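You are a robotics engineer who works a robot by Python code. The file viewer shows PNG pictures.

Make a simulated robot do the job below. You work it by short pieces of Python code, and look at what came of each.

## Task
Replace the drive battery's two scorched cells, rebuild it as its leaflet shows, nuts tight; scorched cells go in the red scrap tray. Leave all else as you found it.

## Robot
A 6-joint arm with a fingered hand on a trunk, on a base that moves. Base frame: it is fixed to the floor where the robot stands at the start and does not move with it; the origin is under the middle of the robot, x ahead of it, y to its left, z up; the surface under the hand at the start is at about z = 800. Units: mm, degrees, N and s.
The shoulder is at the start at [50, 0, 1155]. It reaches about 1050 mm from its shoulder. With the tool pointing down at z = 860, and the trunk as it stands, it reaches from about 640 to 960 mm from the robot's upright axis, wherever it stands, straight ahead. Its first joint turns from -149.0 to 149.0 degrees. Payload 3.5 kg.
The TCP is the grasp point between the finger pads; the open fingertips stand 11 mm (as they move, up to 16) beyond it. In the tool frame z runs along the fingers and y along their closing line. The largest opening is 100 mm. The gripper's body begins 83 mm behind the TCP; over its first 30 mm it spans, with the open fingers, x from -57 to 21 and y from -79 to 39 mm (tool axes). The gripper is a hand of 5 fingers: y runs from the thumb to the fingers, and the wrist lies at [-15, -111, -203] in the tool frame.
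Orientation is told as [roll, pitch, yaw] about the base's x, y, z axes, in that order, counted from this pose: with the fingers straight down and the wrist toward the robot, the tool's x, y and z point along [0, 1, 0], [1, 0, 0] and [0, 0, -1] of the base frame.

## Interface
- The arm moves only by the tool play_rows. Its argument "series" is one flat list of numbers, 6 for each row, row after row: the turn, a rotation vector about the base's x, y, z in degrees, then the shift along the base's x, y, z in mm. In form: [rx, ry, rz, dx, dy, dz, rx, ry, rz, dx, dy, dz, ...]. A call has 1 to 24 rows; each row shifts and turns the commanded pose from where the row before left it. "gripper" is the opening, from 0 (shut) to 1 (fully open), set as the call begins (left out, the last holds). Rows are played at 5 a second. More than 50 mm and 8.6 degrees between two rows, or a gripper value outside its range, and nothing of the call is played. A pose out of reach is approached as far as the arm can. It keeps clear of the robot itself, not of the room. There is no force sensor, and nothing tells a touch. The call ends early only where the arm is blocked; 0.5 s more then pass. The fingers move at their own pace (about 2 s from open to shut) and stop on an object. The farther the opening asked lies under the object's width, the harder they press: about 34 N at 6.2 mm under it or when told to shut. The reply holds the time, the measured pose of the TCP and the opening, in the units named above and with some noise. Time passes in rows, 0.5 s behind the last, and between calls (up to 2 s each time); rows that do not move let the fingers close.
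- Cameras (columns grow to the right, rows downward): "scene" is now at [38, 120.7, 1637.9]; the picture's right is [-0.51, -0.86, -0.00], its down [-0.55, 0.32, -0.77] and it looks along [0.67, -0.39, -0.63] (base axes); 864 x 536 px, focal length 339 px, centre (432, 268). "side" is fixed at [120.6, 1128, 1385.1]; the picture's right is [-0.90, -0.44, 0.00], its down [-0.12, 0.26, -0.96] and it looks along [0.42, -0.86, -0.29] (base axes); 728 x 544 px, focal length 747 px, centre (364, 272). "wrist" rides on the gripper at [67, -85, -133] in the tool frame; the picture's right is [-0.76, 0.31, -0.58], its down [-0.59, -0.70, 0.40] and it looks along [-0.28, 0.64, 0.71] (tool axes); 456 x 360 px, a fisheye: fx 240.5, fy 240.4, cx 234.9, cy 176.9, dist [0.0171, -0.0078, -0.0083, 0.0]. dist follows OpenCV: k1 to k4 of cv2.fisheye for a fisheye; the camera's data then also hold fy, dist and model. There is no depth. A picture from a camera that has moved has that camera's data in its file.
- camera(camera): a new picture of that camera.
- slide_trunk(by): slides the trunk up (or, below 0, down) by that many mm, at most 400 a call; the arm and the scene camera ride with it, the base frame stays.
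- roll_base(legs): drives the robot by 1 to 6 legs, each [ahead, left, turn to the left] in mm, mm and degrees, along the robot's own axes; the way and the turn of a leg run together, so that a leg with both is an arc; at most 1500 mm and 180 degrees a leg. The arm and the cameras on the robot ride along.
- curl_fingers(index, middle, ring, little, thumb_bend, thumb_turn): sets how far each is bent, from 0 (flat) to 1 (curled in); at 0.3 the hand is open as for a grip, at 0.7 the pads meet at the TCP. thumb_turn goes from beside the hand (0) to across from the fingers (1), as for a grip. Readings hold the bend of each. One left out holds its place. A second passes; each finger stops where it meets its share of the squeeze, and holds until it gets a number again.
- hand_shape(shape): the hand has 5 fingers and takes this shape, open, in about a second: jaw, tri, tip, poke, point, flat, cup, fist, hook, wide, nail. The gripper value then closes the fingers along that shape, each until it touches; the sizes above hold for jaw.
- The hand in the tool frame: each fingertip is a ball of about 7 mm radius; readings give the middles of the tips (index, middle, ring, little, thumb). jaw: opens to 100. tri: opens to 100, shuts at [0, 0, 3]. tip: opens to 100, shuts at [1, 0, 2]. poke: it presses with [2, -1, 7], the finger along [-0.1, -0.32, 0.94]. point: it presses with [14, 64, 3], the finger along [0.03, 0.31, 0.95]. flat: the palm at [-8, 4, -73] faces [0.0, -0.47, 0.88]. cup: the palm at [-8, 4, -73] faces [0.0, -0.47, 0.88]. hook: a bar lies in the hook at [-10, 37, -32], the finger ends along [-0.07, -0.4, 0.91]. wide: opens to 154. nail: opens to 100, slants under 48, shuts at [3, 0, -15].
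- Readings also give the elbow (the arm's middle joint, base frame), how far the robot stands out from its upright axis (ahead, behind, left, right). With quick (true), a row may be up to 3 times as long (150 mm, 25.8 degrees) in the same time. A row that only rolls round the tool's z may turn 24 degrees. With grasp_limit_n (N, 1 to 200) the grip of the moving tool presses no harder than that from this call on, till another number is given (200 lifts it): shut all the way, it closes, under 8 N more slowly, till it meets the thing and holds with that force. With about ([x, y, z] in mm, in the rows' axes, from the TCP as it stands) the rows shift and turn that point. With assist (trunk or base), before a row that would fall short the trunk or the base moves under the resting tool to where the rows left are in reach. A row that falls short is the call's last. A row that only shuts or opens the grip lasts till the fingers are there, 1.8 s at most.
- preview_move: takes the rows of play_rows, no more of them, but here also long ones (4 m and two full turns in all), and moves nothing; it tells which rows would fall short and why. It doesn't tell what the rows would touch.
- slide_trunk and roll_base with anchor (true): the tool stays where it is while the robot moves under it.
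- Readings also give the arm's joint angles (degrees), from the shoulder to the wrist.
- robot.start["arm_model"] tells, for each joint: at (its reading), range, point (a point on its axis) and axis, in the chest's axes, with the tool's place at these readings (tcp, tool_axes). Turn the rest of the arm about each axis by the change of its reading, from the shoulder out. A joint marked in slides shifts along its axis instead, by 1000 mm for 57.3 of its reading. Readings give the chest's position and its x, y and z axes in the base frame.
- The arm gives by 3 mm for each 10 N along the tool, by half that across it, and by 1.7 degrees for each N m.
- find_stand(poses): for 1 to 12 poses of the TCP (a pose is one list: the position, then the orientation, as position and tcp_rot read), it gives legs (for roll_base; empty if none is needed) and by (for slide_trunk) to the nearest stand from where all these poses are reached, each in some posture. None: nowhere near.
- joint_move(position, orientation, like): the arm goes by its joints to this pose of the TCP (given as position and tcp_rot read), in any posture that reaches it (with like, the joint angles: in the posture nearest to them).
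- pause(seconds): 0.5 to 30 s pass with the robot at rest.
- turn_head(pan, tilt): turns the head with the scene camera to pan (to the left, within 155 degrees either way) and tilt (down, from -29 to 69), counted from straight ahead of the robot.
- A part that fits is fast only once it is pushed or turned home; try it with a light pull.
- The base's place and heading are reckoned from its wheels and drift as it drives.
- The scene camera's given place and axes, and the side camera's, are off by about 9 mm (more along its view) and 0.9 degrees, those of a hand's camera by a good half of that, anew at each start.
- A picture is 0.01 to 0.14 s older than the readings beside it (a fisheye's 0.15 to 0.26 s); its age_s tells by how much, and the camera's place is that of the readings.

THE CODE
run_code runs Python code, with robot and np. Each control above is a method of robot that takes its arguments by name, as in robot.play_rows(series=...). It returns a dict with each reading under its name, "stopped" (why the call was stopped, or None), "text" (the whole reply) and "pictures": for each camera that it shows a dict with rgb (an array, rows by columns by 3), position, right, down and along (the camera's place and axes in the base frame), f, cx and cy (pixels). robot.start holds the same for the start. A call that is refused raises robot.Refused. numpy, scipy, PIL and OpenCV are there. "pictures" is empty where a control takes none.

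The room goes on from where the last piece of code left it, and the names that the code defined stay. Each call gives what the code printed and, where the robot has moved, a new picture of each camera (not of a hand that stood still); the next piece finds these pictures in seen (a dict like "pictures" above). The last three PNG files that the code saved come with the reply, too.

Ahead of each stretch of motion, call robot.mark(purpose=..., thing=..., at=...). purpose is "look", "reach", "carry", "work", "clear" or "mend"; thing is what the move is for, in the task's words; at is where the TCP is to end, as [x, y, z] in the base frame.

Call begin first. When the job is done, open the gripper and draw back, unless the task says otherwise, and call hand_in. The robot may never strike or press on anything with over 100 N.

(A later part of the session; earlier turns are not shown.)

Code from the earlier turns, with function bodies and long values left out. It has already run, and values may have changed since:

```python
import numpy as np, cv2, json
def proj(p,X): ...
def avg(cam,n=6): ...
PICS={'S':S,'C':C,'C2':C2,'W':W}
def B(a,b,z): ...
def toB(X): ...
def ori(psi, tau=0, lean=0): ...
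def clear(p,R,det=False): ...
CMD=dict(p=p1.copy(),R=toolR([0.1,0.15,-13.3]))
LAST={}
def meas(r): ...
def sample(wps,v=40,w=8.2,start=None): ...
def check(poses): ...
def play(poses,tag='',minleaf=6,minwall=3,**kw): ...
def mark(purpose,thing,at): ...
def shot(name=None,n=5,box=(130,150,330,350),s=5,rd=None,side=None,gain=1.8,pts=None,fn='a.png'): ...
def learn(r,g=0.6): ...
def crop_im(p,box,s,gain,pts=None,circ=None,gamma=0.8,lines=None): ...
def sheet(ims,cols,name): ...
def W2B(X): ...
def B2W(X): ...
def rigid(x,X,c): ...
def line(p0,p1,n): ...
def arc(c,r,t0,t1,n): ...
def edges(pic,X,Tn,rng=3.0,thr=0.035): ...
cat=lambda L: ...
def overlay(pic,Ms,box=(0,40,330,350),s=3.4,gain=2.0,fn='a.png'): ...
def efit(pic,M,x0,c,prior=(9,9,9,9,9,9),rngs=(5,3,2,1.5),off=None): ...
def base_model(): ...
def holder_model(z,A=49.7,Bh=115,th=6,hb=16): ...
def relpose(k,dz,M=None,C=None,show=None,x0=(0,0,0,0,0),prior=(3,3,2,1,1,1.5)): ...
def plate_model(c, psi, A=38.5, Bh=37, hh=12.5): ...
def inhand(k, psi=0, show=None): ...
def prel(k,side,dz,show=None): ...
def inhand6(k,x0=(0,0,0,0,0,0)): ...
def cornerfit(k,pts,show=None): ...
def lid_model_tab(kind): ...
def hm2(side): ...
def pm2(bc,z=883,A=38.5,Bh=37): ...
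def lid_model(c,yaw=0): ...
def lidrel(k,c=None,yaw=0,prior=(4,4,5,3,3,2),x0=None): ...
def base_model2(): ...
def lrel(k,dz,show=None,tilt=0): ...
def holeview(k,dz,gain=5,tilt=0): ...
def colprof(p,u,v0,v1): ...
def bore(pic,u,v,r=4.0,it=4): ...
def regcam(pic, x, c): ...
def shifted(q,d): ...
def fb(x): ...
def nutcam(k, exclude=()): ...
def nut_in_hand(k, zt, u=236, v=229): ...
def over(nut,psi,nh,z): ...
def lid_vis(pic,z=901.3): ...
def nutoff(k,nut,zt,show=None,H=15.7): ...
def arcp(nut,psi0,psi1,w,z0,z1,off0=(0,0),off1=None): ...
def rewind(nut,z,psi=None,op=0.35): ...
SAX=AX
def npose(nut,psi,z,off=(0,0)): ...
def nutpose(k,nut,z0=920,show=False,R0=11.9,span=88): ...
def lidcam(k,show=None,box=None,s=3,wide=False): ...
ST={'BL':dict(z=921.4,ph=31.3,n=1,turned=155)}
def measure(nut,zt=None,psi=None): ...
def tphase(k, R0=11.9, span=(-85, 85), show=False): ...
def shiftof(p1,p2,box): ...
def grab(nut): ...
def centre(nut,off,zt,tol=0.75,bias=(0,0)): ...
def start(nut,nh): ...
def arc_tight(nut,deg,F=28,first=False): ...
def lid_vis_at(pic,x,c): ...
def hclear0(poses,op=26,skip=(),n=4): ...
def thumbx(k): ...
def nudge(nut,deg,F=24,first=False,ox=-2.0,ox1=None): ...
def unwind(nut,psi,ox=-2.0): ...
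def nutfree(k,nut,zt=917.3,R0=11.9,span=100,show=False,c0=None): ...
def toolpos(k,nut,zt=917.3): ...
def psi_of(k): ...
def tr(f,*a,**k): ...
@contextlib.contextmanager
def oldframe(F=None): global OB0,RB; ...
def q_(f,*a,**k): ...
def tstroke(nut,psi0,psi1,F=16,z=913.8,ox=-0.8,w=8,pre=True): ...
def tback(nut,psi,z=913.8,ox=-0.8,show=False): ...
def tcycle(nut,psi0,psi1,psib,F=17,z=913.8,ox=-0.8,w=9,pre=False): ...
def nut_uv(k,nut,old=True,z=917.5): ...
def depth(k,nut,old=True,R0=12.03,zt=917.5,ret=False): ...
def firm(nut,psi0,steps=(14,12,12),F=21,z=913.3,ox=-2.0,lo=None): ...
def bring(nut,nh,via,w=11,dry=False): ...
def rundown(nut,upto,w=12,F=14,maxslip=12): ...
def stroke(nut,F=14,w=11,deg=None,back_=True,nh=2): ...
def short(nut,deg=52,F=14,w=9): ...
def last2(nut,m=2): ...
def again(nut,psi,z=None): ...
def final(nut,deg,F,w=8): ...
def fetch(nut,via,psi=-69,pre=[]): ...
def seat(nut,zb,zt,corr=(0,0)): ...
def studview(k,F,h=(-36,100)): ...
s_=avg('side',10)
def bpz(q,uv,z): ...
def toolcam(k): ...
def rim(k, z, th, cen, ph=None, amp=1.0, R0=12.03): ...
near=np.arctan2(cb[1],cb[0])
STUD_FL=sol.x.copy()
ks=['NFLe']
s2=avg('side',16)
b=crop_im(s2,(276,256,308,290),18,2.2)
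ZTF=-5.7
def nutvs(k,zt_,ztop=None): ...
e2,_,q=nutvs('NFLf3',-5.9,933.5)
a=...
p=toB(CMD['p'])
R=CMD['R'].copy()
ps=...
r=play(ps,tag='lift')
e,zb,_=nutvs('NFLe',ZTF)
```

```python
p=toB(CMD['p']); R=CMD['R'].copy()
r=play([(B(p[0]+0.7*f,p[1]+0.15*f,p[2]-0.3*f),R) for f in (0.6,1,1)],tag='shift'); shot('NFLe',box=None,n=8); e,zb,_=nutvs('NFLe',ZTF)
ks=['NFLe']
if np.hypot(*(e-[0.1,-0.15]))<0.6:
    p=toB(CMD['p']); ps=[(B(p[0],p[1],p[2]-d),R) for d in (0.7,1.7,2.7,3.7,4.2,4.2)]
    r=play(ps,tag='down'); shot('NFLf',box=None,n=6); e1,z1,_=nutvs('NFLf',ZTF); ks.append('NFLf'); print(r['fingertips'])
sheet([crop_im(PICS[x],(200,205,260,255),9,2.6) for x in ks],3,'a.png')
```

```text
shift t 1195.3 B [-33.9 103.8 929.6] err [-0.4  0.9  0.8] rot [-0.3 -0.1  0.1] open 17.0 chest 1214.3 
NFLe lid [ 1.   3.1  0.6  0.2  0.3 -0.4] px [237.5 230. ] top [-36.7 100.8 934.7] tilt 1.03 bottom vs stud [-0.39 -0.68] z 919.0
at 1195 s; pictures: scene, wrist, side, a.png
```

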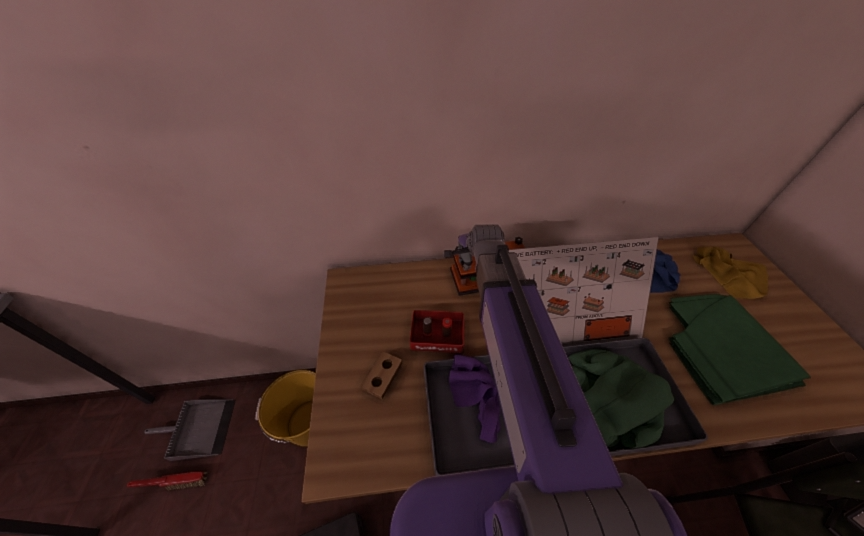

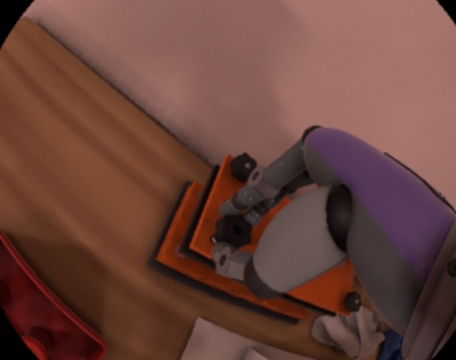

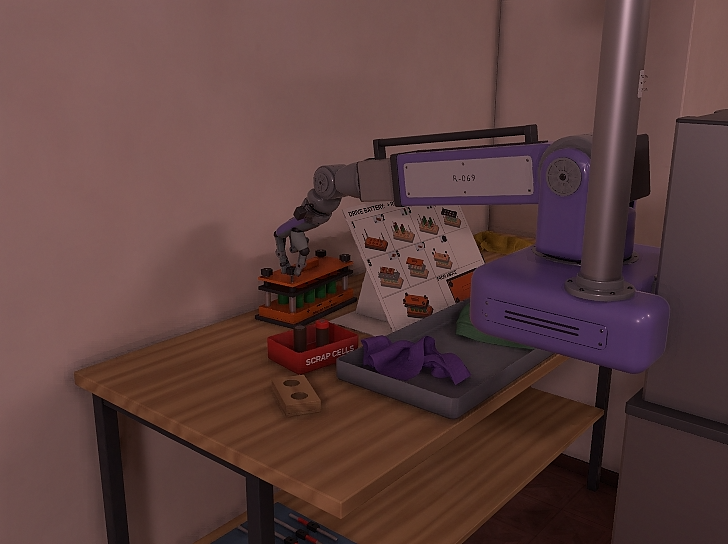

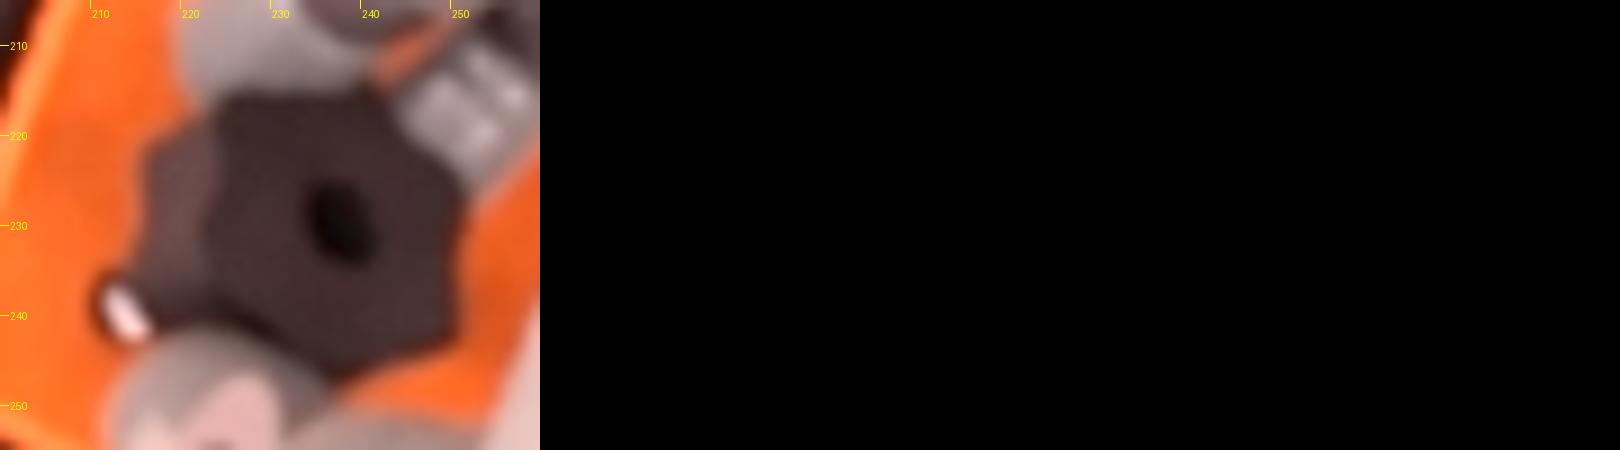

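```python
p=toB(CMD['p']); R=CMD['R'].copy()
ps=[(B(p[0]+0.45*f,p[1]+0.25*f,p[2]-d),R) for f,d in ((1,0.2),(1,1.2),(1,2.2),(1,3.2),(1,4.0),(1,4.0))]
r=play(ps,tag='down'); shot('NFLf',box=None,n=8); e1,z1,_=nutvs('NFLf',ZTF); print(r['fingertips'])
s3=avg('side',12)
sheet([crop_im(x,(276,256,308,290),14,2.2) for x in (s_,s2,s3)],3,'c.png')
sheet([crop_im(PICS[x],(200,205,260,255),9,2.6) for x in ['NFLe','NFLf']],3,'a.png')
```

```text
down t 1196.7 B [-33.5 103.9 924.8] err [-0.5  0.8 -0. ] rot [-0.3 -0.1  0.1] open 16.7 chest 1214.3 
NFLf lid [ 0.1  2.6 -0.3  0.3  0.1 -0.4] px [238.  230.6] top [-35.5 101.  930.8] tilt 0.91 bottom vs stud [ 0.68 -0.41] z 915.1
[[9.0, 12.7, 4.1], [-9.5, 15.1, 4.4], [-22.3, -18.8, -54.3], [-32.0, -16.9, -62.3], [-2.0, -18.6, 2.9]]
at 1197 s; pictures: scene, wrist, side, c.png, a.png
```

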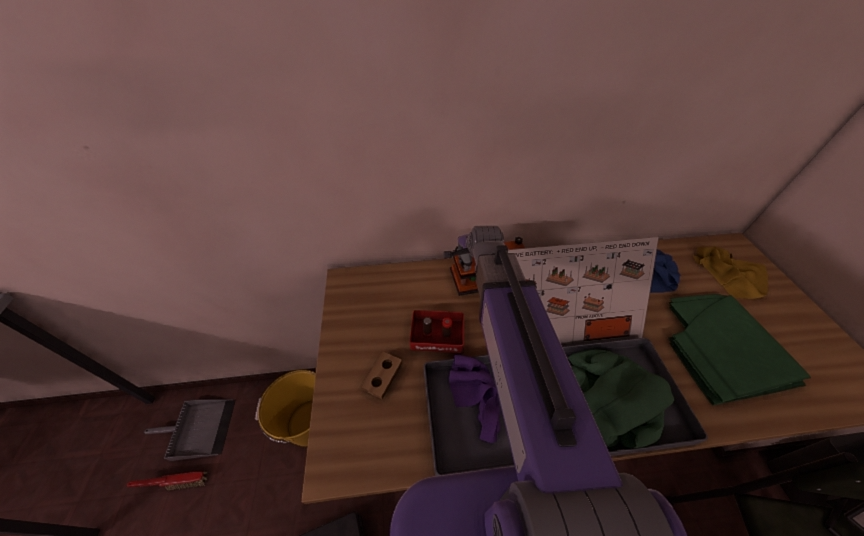

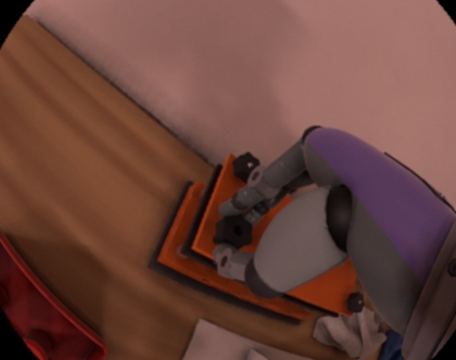

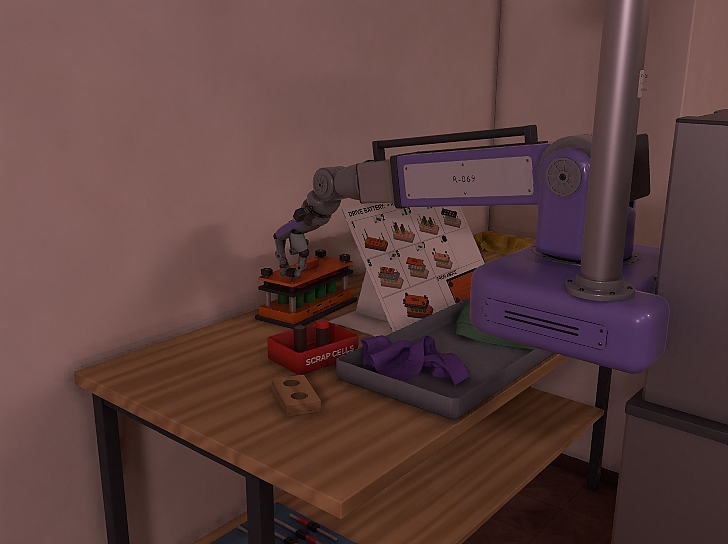

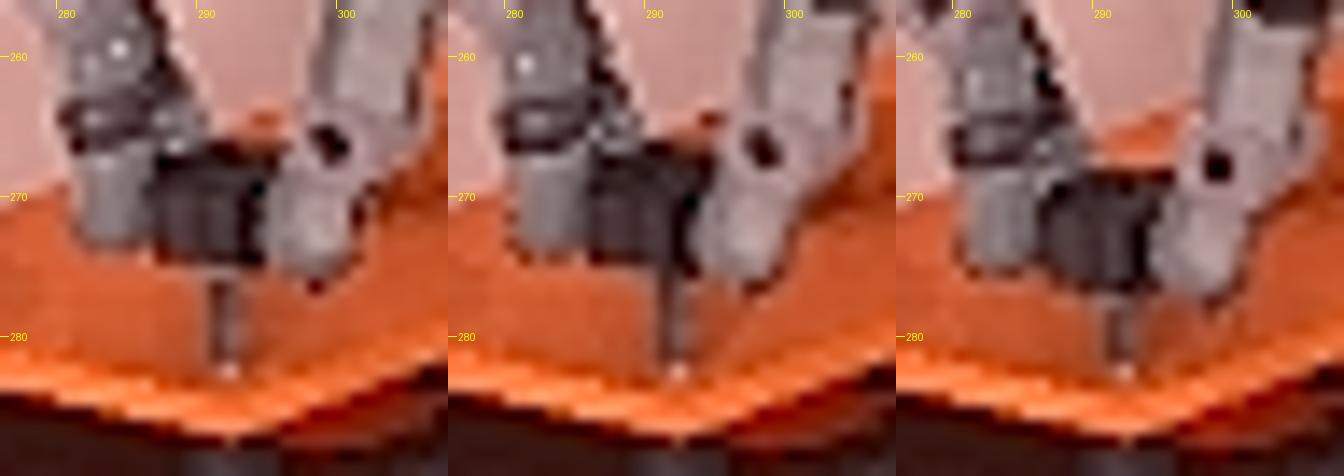

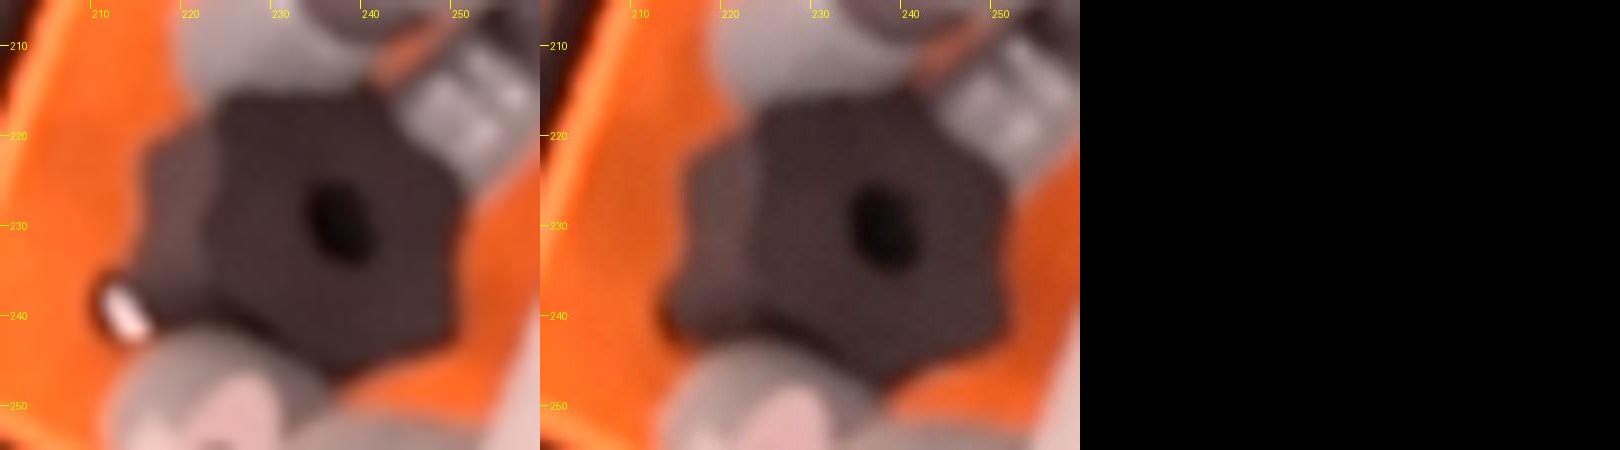

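```python
p=toB(CMD['p']); R=CMD['R'].copy(); SAX['FL']=(-35.3,102.3)
ps=sample([(B(p[0]-0.8,p[1]-0.2,915.4),R,2.6)]); r=play(ps+[ps[-1]],tag='down'); shot('NFLg',box=None); e,z2,_=nutvs('NFLg',ZTF); print(r['fingertips'])
ks=['NFLg']
if z2<908:
    nh=nut_in_hand('NFLg',ZTF); print(start('FL',nh)); ks+=['FLt1','FLo1']
sheet([crop_im(PICS[x],(190,190,280,275),6,2.5) for x in ks],3,'a.png')
```

```text
down t 1198.1 B [-33.3 100.9 916.8] err [ 0.5 -2.   1.4] rot [-0.3 -0.3  0.1] open 16.7 chest 1214.4 
NFLg lid [ 1.   0.7  0.6  0.2  0.2 -0.4] px [240.  229.1] top [-34.5  98.7 921.9] tilt -0.29 bottom vs stud [ 0.85 -1.88] z 906.2
[[9.0, 12.7, 4.1], [-8.6, 16.0, 2.9], [-22.3, -18.8, -54.3], [-32.0, -16.9, -62.3], [-1.0, -16.2, 3.1]]
NFLg bore px [240.  229.1] in tool [-1.61 -0.03] -5.7 con 0.64
start phase 12.405449176610059 1.0041230631589324
turn t 1201.3 B [-33.7 100.6 916.7] err [ 1.2 -1.1  1.5] rot [-0.5  0.4  0.6] open 16.6 chest 1214.3 
[[9.2, 13.7, 4.2], [-10.2, 14.9, 2.9], [-22.3, -18.8, -54.3], [-32.0, -16.9, -62.3], [1.4, -17.9, 2.8]]
  back t 1205.2 B [-34.8 102.6 917.4] err [ 0.5  0.3 -0.4] rot [-0.5 -0.5  0.6] open 34.1 chest 1214.3 
FLo1 lid [0.7 2.4 0.7 0.2 0.1 1.9] c [ 0. -0.] top z 922.93 phase 52.0 amp 0.96 n 72 res 0.14 TCP [  0.5   0.2 916.7]
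   == FL stroke 1 turned 140 slip -3.4 top 922.9
(np.float64(-3.4235534296970513),)
at 1205 s; pictures: scene, wrist, side, a.png
```

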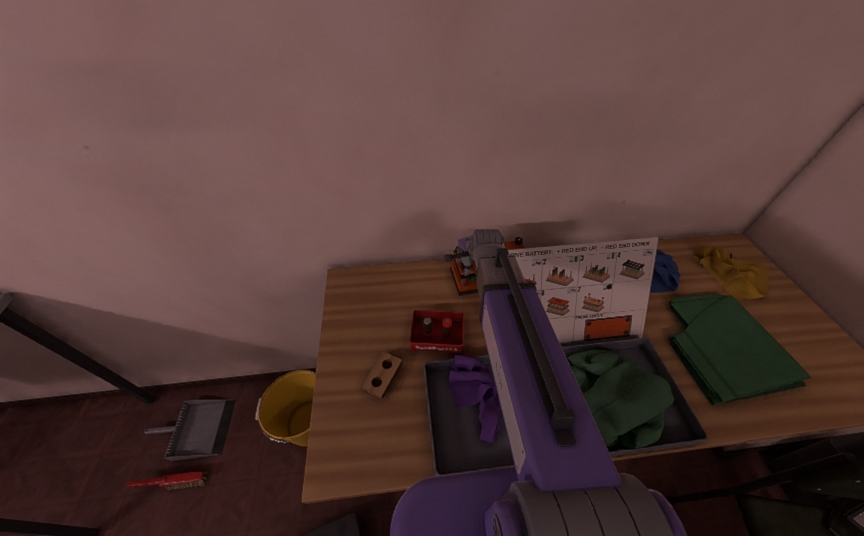

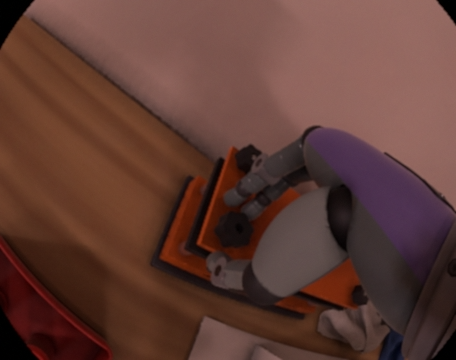

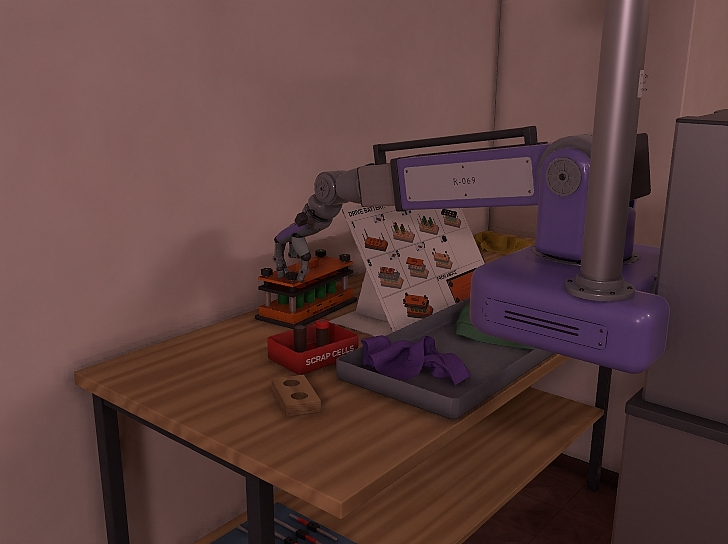

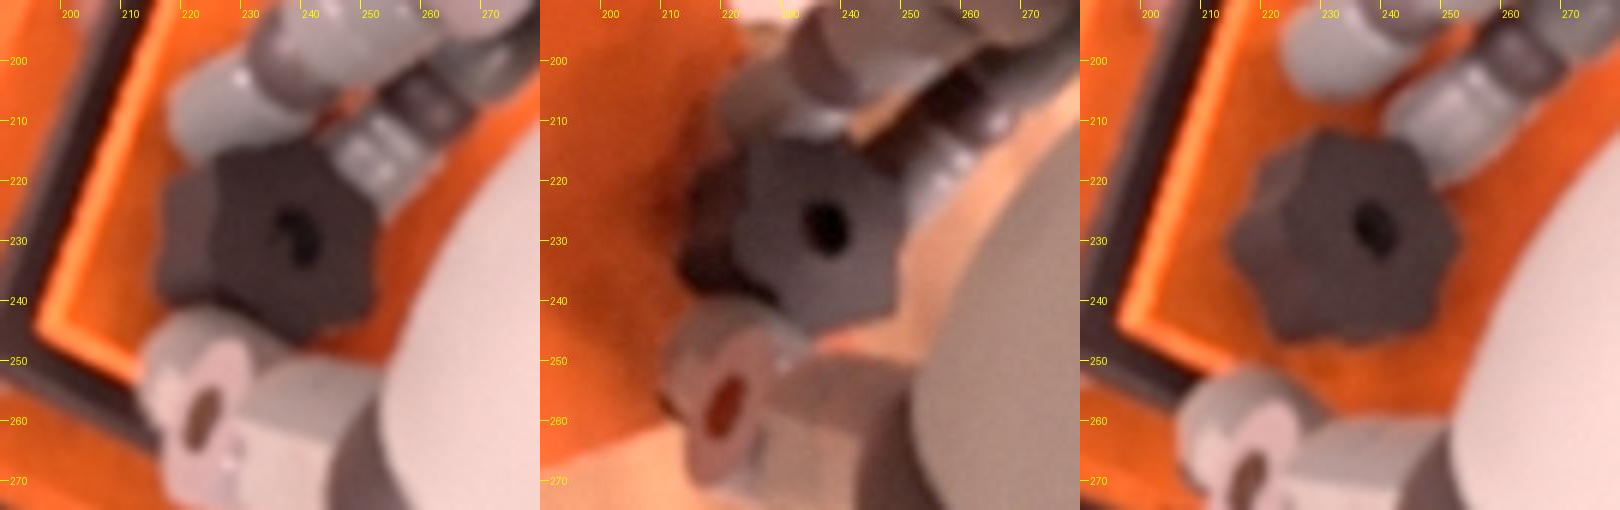

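```python
SAX['FL']=(-34.9,101.9); ZRUN=915.3
rundown('FL',900,w=12)
n=ST['FL']['n']; sheet([crop_im(PICS['FLo%d'%i],(205,200,270,260),5,2.5) for i in range(1,n+1)],4,'a.png')
```

```text
== FL stroke 2 turned 280 slip -2.7 top 923.0 phase 32.3 dz 6.69 open 18.4 shear,gap 2.4 31.1 lid [0.4 2.7 1.3 0.1 0.2 1.4] c [ 0. -0.]  TCP [  0.3  -0.4 917. ]
   == FL stroke 3 turned 413 slip 4.0 top 922.7 phase 19.3 dz 2.55 open 17.7 shear,gap 1.6 31.2 lid [0.5 2.7 0.7 0.4 0.2 1.4] c [0.3 0.1]  TCP [  1.    0.2 917.1]
   == FL stroke 4 turned 552 slip -2.3 top 922.2 phase 60.0 dz 1.31 open 16.7 shear,gap -0.1 31.8 lid [0.9 3.1 1.6 0.  0.2 2.6] c [0.2 0.1]  TCP [  0.9  -1.  915.9]
   == FL stroke 5 turned 683 slip 6.7 top 922.1 phase 49.7 dz 2.19 open 16.0 shear,gap 0.1 32.0 lid [ 0.8  2.2 -0.   0.4  0.2  2.1] c [0.1 0. ]  TCP [ -0.2  -1.1 916.7]
   == FL stroke 6 turned 824 slip -4.2 top 921.5 phase 28.5 dz 1.39 open 16.4 shear,gap 0.6 33.2 lid [-0.6  2.7  0.8  0.3  0.2 -0. ] c [-0.  -0.1]  TCP [  0.9  -0.4 916.7]
at 1245 s; pictures: scene, wrist, side, a.png
```

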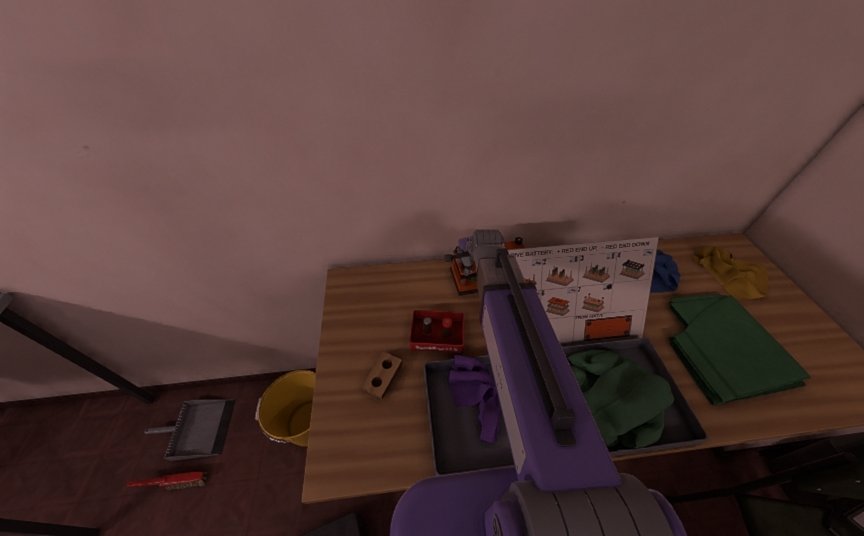

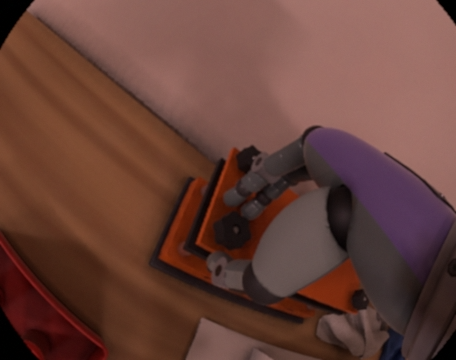

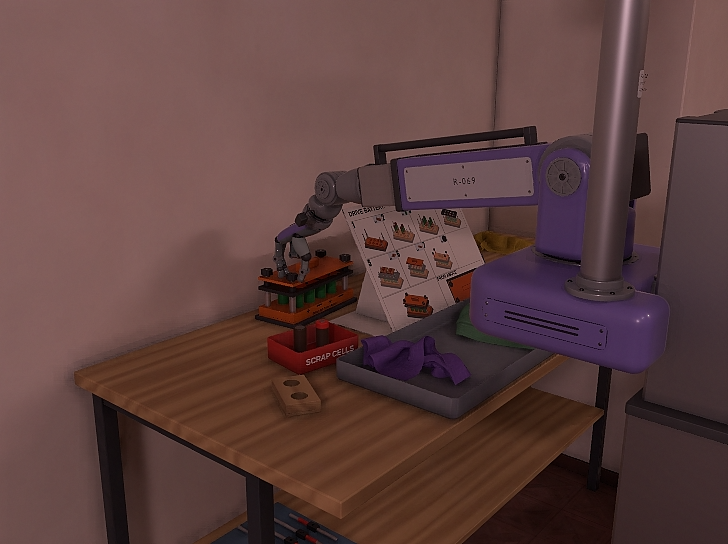

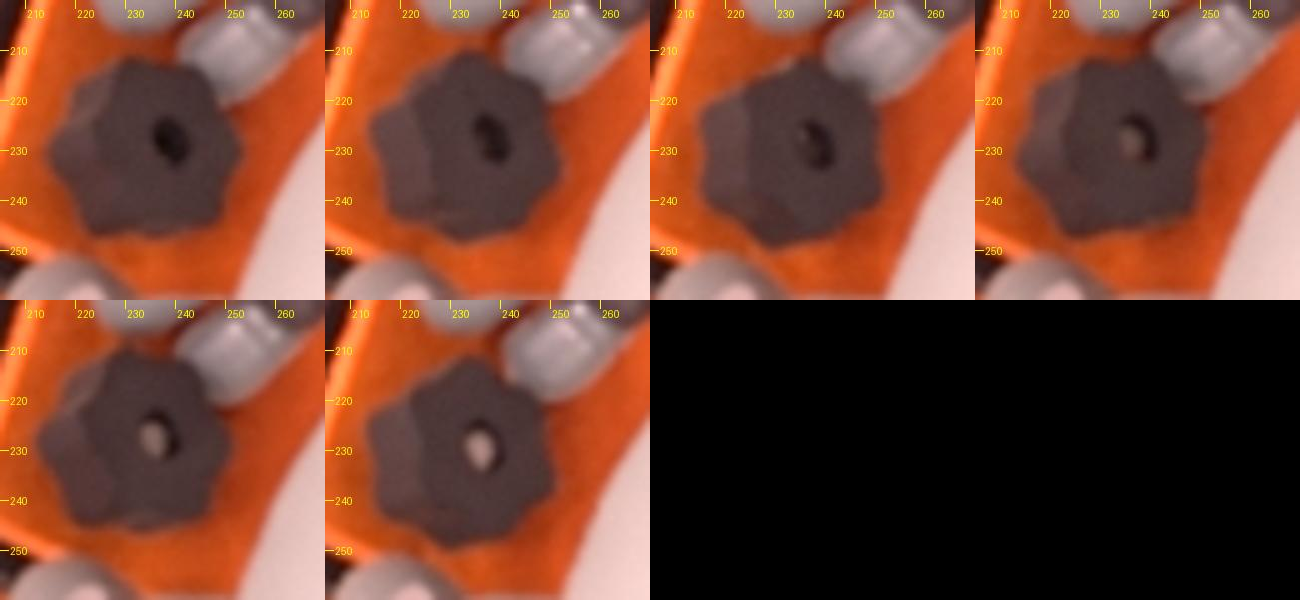

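```python
rundown('FL',1530,w=12)
n=ST['FL']['n']; sheet([crop_im(PICS['FLo%d'%i],(205,200,270,260),5,2.5) for i in range(7,n+1)]+[crop_im(PICS['FLt%d'%i],(205,200,270,260),5,2.5) for i in range(n-2,n+1)],4,'a.png')
```

```text
== FL stroke 7 turned 953 slip 7.6 top 921.3 phase 19.0 dz 0.6 open 19.7 shear,gap 1.5 32.4 lid [ 0.3  0.8  0.5 -0.3 -0.5  3.2] c [0.2 0.4]  TCP [  0.8   0.6 916.2]
   == FL stroke 8 turned 1094 slip -4.0 top 921.1 phase 58.0 dz 0.15 open 20.6 shear,gap -0.3 32.8 lid [ 0.3  2.8  0.5  0.3  0.1 -0.2] c [0.1 0.1]  TCP [  1.5  -0.5 914.9]
   == FL stroke 9 turned 1225 slip 6.2 top 920.4 phase 47.2 dz 0.46 open 20.0 shear,gap 0.8 32.6 lid [-0.9  3.   0.   0.4  0.1 -0.3] c [-0.  -0.1]  TCP [  1.1  -1.2 914.8]
   == FL stroke 10 turned 1366 slip -4.2 top 919.4 phase 26.1 dz -0.21 open 14.2 shear,gap -0.0 32.4 lid [-0.   2.1  0.5  0.1  0.1  2.8] c [-0.1 -0.3]  TCP [  0.9  -0.5 914.1]
   == FL stroke 11 turned 1495 slip 8.3 top 919.5 phase 17.4 dz -0.72 open 19.3 shear,gap 1.1 32.6 lid [0.9 2.5 1.4 0.  0.1 2.6] c [ 0.  -0.1]  TCP [  1.8  -0.1 914.7]
at 1285 s; pictures: scene, wrist, side, a.png
```

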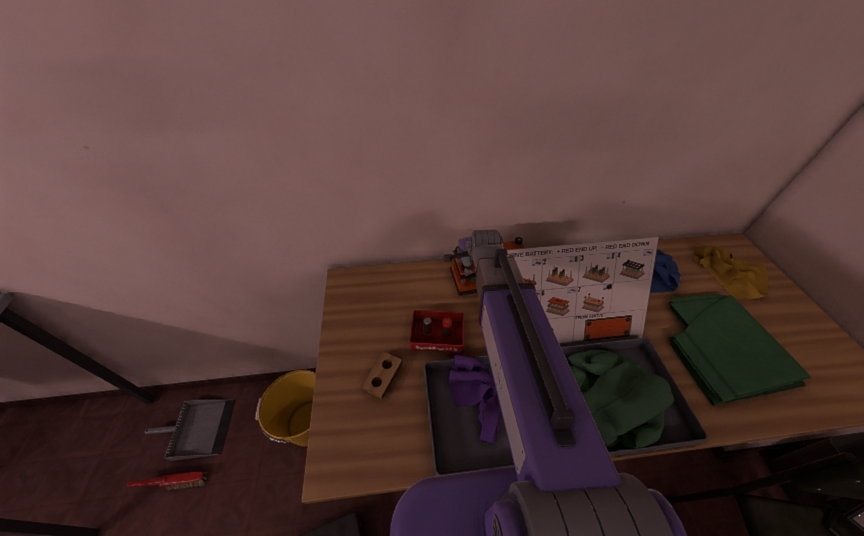

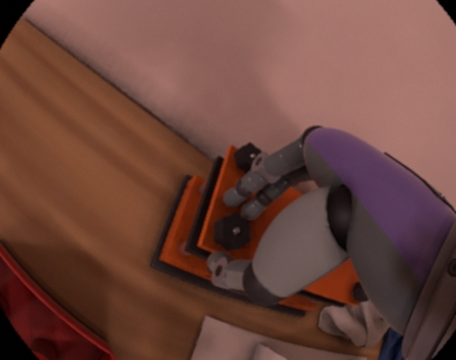

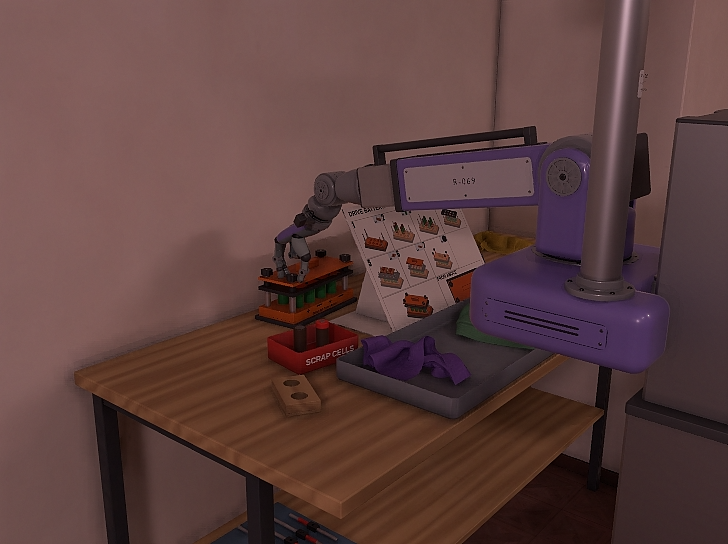

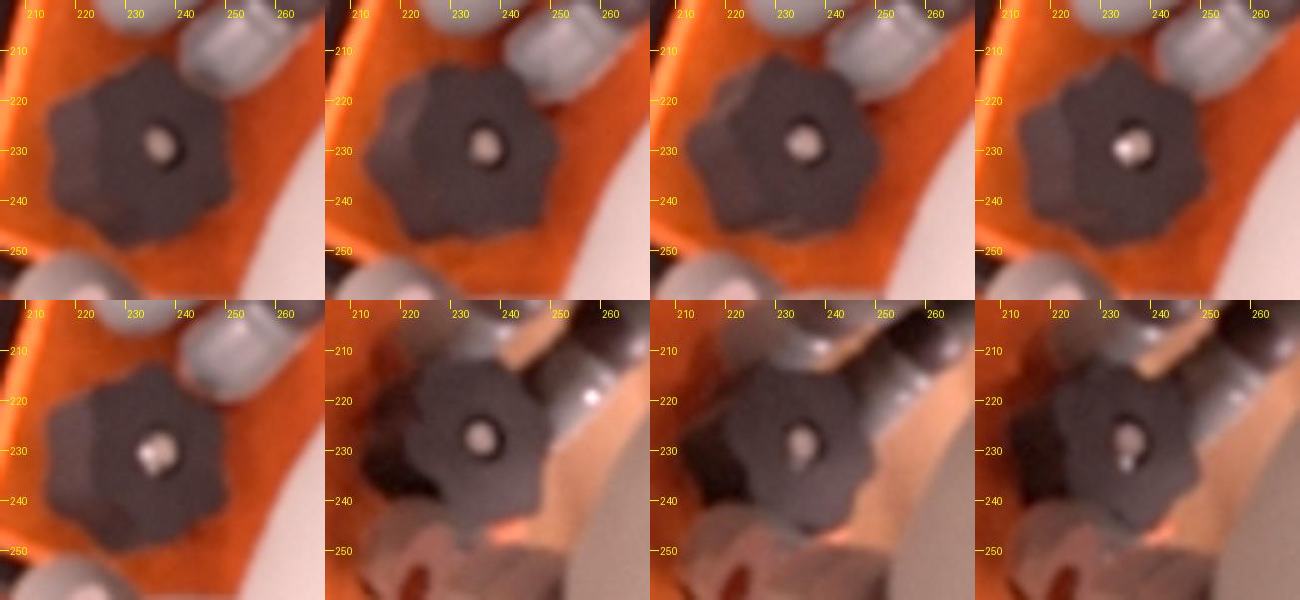

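```python
ZRUN=915.5; ST['FL']['z']=917.6; ST['FL']['ph']=19.5; SAX['FL']=(-35.0,102.1)
adv=final('FL',84,18,w=9)
```

```text
turn t 1289.0 B [-33.  102.5 915.8] err [2.  0.4 0.3] rot [-0.5 -0.1 -0.1] open 18.0 chest 1215.1 
shear,gap [-4.  31.8] [8.6, 15.4, 3.7] [-9.1, 15.8, 2.9] [-4.3, -16.2, 2.1]
open t 1290.3 B [-33.8 102.2 916.1] err [ 0.6 -0.   0.6] rot [-0.2  0.2 -0.4] open 37.3 chest 1215.2 
FLo12 lid [ 2.   2.7  0.8 -0.  -0.  -0.3] res 0.14 c [ 1.4 -0.9] R 12.43 phase 25.3 amp 1.02 n 69 res 0.09
== FL advance -5.8 turned 1489
at 1290 s; pictures: scene, wrist, side, a.png
```

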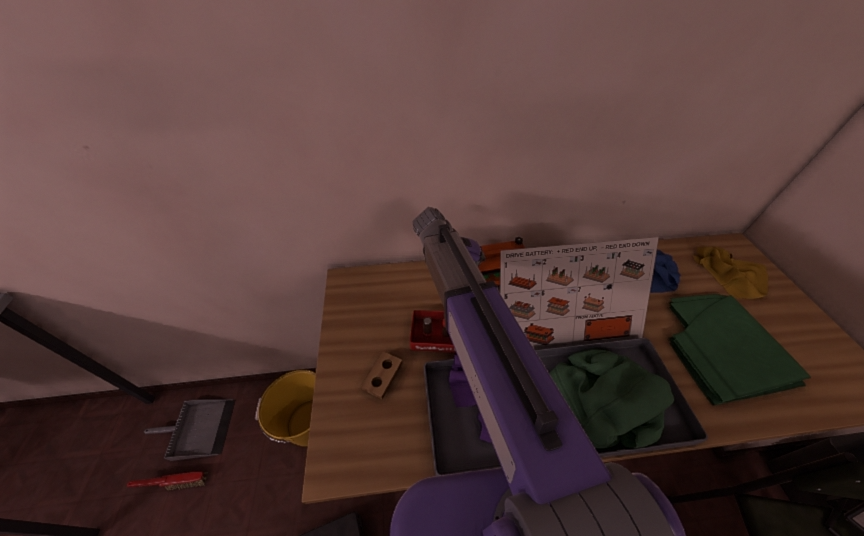

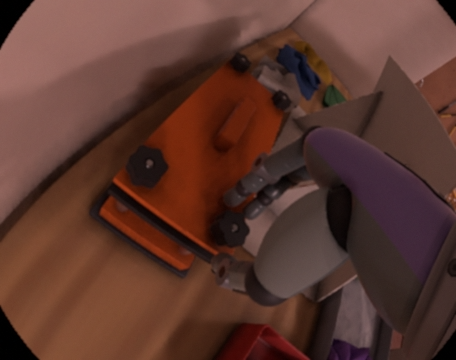

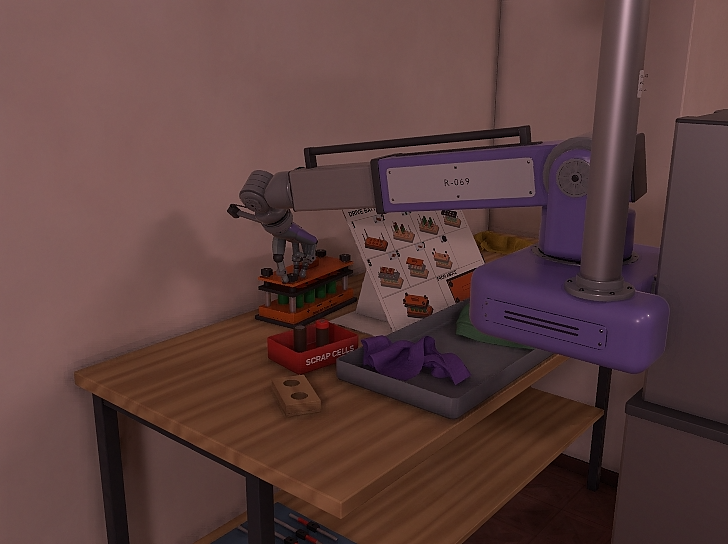

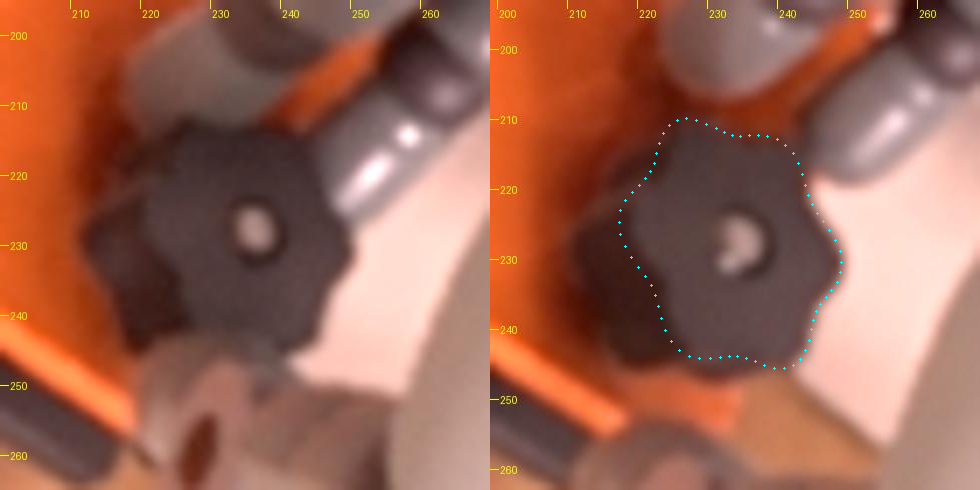

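```python
ST['FL']['turned']+=60; SAX['FL']=(-33.2,101.7)
again('FL',-102)
adv=final('FL',40,20)
```

```text
back t 1291.3 B [-33.9 101.6 915.6] err [-0.7 -0.1  0.1] rot [-0.3  0.2 -0.3] open 33.7 chest 1215.2 
turn t 1294.2 B [-33.2 100.4 915.1] err [-0.  -1.3 -0.4] rot [-0.2  0.4 -0.1] open 14.5 chest 1214.6 
shear,gap [-6.8 30.6] [10.0, 13.2, 2.8] [-8.4, 16.4, 5.3] [-6.0, -15.8, 1.8]
open t 1296.2 B [-32.4 101.3 914.1] err [ 0.8  0.  -1.4] rot [-0.1  0.4 -0.3] open 36.3 chest 1215.4 
FLo13 lid [ 2.2  1.7 -1.1  0.2 -0.2 -0.4] res 0.07 c [ 0.4 -0.4] R 12.09 phase 13.5 amp 1.04 n 76 res 0.14
== FL advance 11.8 turned 1561
at 1296 s; pictures: scene, wrist, side, a.png
```

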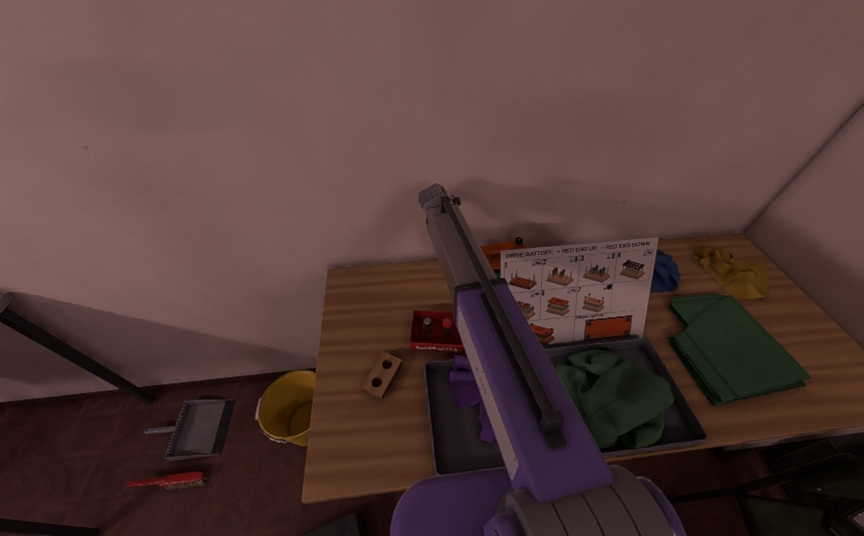

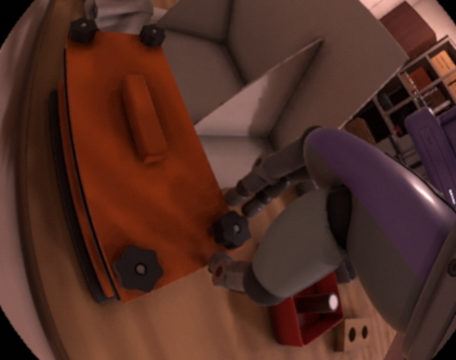

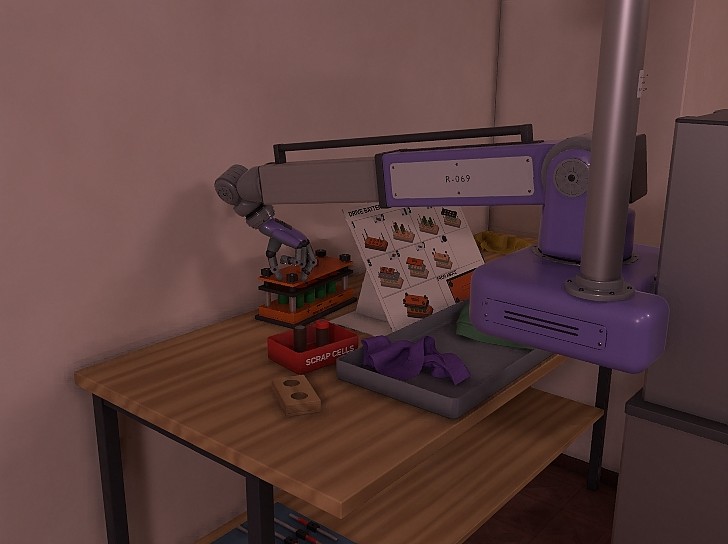

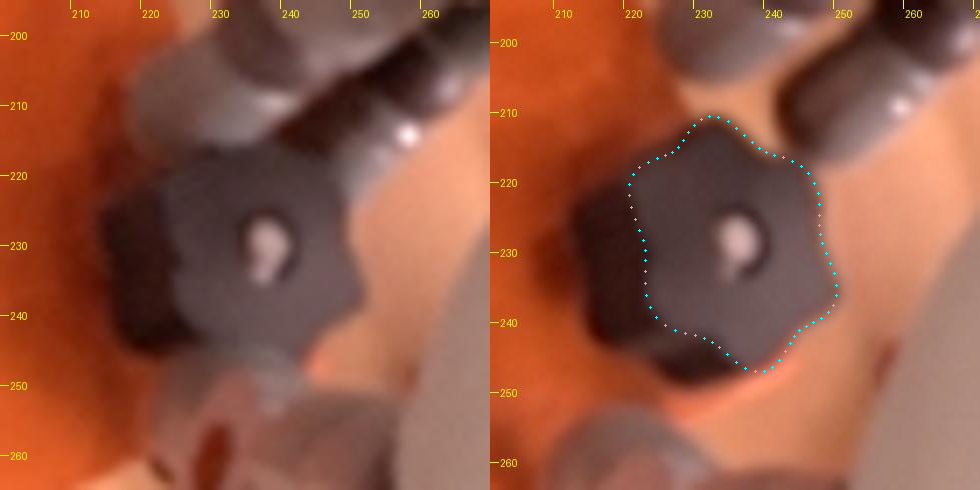

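```python
SAX['FL']=(-33.3,102.5)
again('FL',-55)
adv=final('FL',38,20)
```

```text
back t 1298.5 B [-33.2 102.9 915.3] err [ 0.1  0.4 -0.2] rot [-0.2 -0.  -0.2] open 35.2 chest 1215.4 
turn t 1301.4 B [-30.  101.7 915.4] err [ 3.3 -0.8 -0.1] rot [-0.6  0.1  0.6] open 12.7 chest 1214.1 
shear,gap [-6.8 29.9] [8.9, 10.4, 3.2] [-6.5, 17.8, 4.2] [-5.6, -15.8, 1.5]
open t 1302.7 B [-35.  101.8 915.7] err [-2.7 -0.5  0.2] rot [-0.4  0.3 -0.2] open 36.3 chest 1215.2 
FLo14 lid [-0.3  1.8 -0.8 -0.3  0.1 -0.4] res 0.17 c [ 0.5 -1.5] R 12.49 phase 10.4 amp 1.05 n 80 res 0.16
== FL advance 3.1 turned 1564
at 1303 s; pictures: scene, wrist, side, a.png
```

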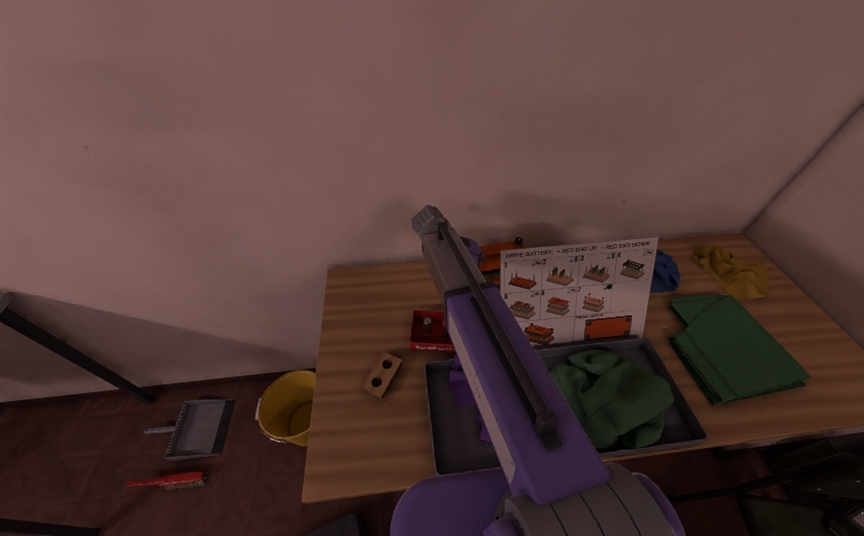

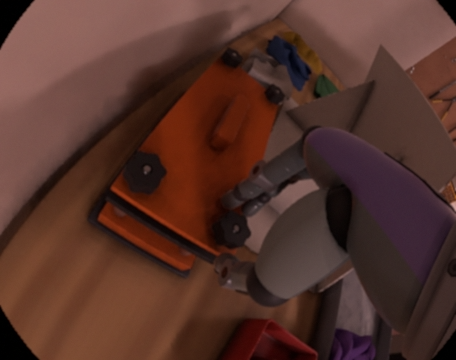

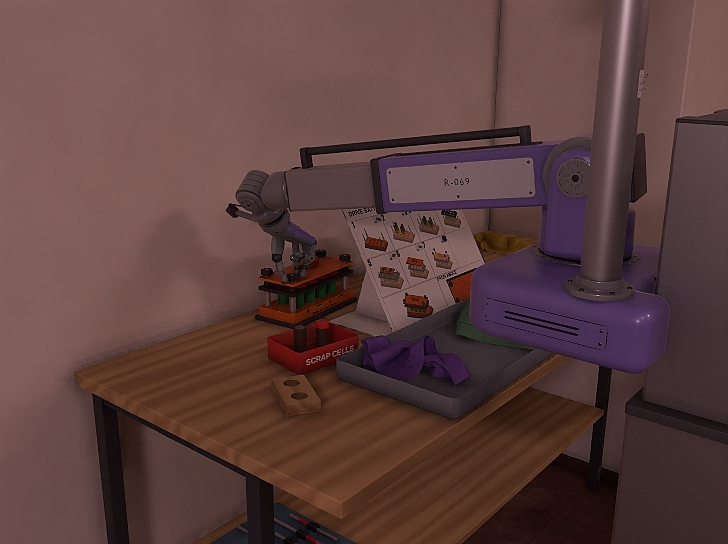

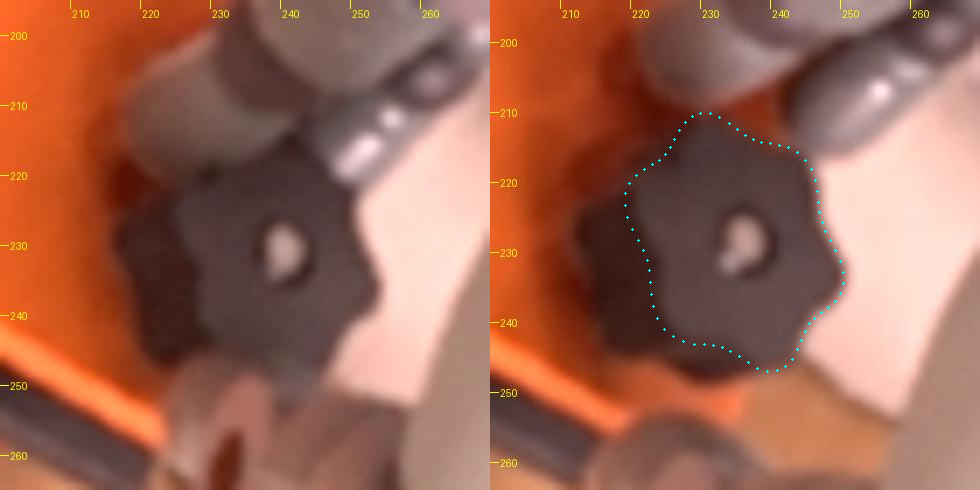

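```python
PICS['SDz6']=avg('side',6)
for bx in [(252,298,285,325),(280,300,300,330),(335,275,358,310)]:
    print(shiftof(PICS['SDz5'],PICS['SDz6'],bx))
SAX['BL']=(37.6,101.6)
print([(psi,)+tuple(clear(*npose('BL',psi,915))[x] for x in ('leaf','wall')) for psi in (-100,-90,-85,-80,-70,-43,-20,0,17,30)])
nutfree('FLo13','BL'); nutfree('FLo14','BL')
p=toB(meas(LAST)[0]); mark('reach','back left nut',B(*SAX['BL'],915.4))
ps=sample([(B(p[0]+0.8,p[1],925),ori(-93),9),(B(p[0]+1,p[1],935),ori(-85),12),(B(0,102,939),ori(-35)),(B(35,101.7,935),ori(15)),(B(*SAX['BL'],926),ori(17),10),(B(*SAX['BL'],915.5),ori(17),6)],w=12)
print(check(ps)); print([tuple(int(v) for v in toB(x[0]).round(0)) for x in ps])
r=play(ps+[ps[-1]],quick=True); learn(r,0.5)
k='BLo9b'; shot(k,box=None,n=6); ph,im=nutfree(k,'BL',show=True); print(q_(nutpose,k,'BL',917.3)[1]); im.save('a.png')
```

```text
(array([0.06, 0.01], dtype=float32), 0.989)
(array([0.12, 0.06], dtype=float32), 0.976)
(array([0.09, 0.03], dtype=float32), 0.984)
[(-100, 127, -10), (-90, 126, 5), (-85, 125, 13), (-80, 123, 22), (-70, 117, 40), (-43, 92, 33), (-20, 66, 34), (0, 39, 36), (17, 26, 24), (30, 25, 18)]
FLo13 lid [ 2.2  1.7 -1.1  0.2 -0.2 -0.4] res 0.07 c [ 0.6 -0.3] R 12.24 phase 29.0 amp 1.04 n 80 res 0.08
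FLo14 lid [-0.3  1.8 -0.8 -0.3  0.1 -0.4] res 0.17 c [ 1.1 -0.9] R 12.92 phase 30.1 amp 1.0 n 78 res 0.2
{'n': 14, 'leaf': 26, 'wall': 24, 'table': 137, 'ext': (6.4, 9.9), 'q4': 37, 'q5': (-87, -46), 'q6': 100}
[(-33, 102, 920), (-34, 102, 930), (-29, 102, 936), (-21, 102, 937), (-13, 102, 937), (-5, 102, 938), (3, 102, 939), (12, 102, 938), (20, 102, 937), (28, 102, 936), (36, 102, 933), (38, 102, 924), (38, 102, 918), (38, 102, 915)]
 t 1305.9 B [ 37.2 100.1 916. ] err [-0.4 -1.5  0.5] rot [-0.3 -0.2 -0.3] open 35.8 chest 1215.2 
BLo9b lid [ 0.9  0.8  0.1  0.4  0.1 -0.3] res 0.06 c [-0.1 -1.1] R 11.82 phase 29.9 amp 0.97 n 80 res 0.11
BLo9b lid [ 0.9  0.8  0.1  0.4  0.1 -0.3] c [-0.  -1.2] top z 917.04 phase 30.2 amp 0.99 n 72 res 0.09 TCP [  0.3  -0.7 915.9]
at 1306 s; pictures: scene, wrist, side, a.png
```

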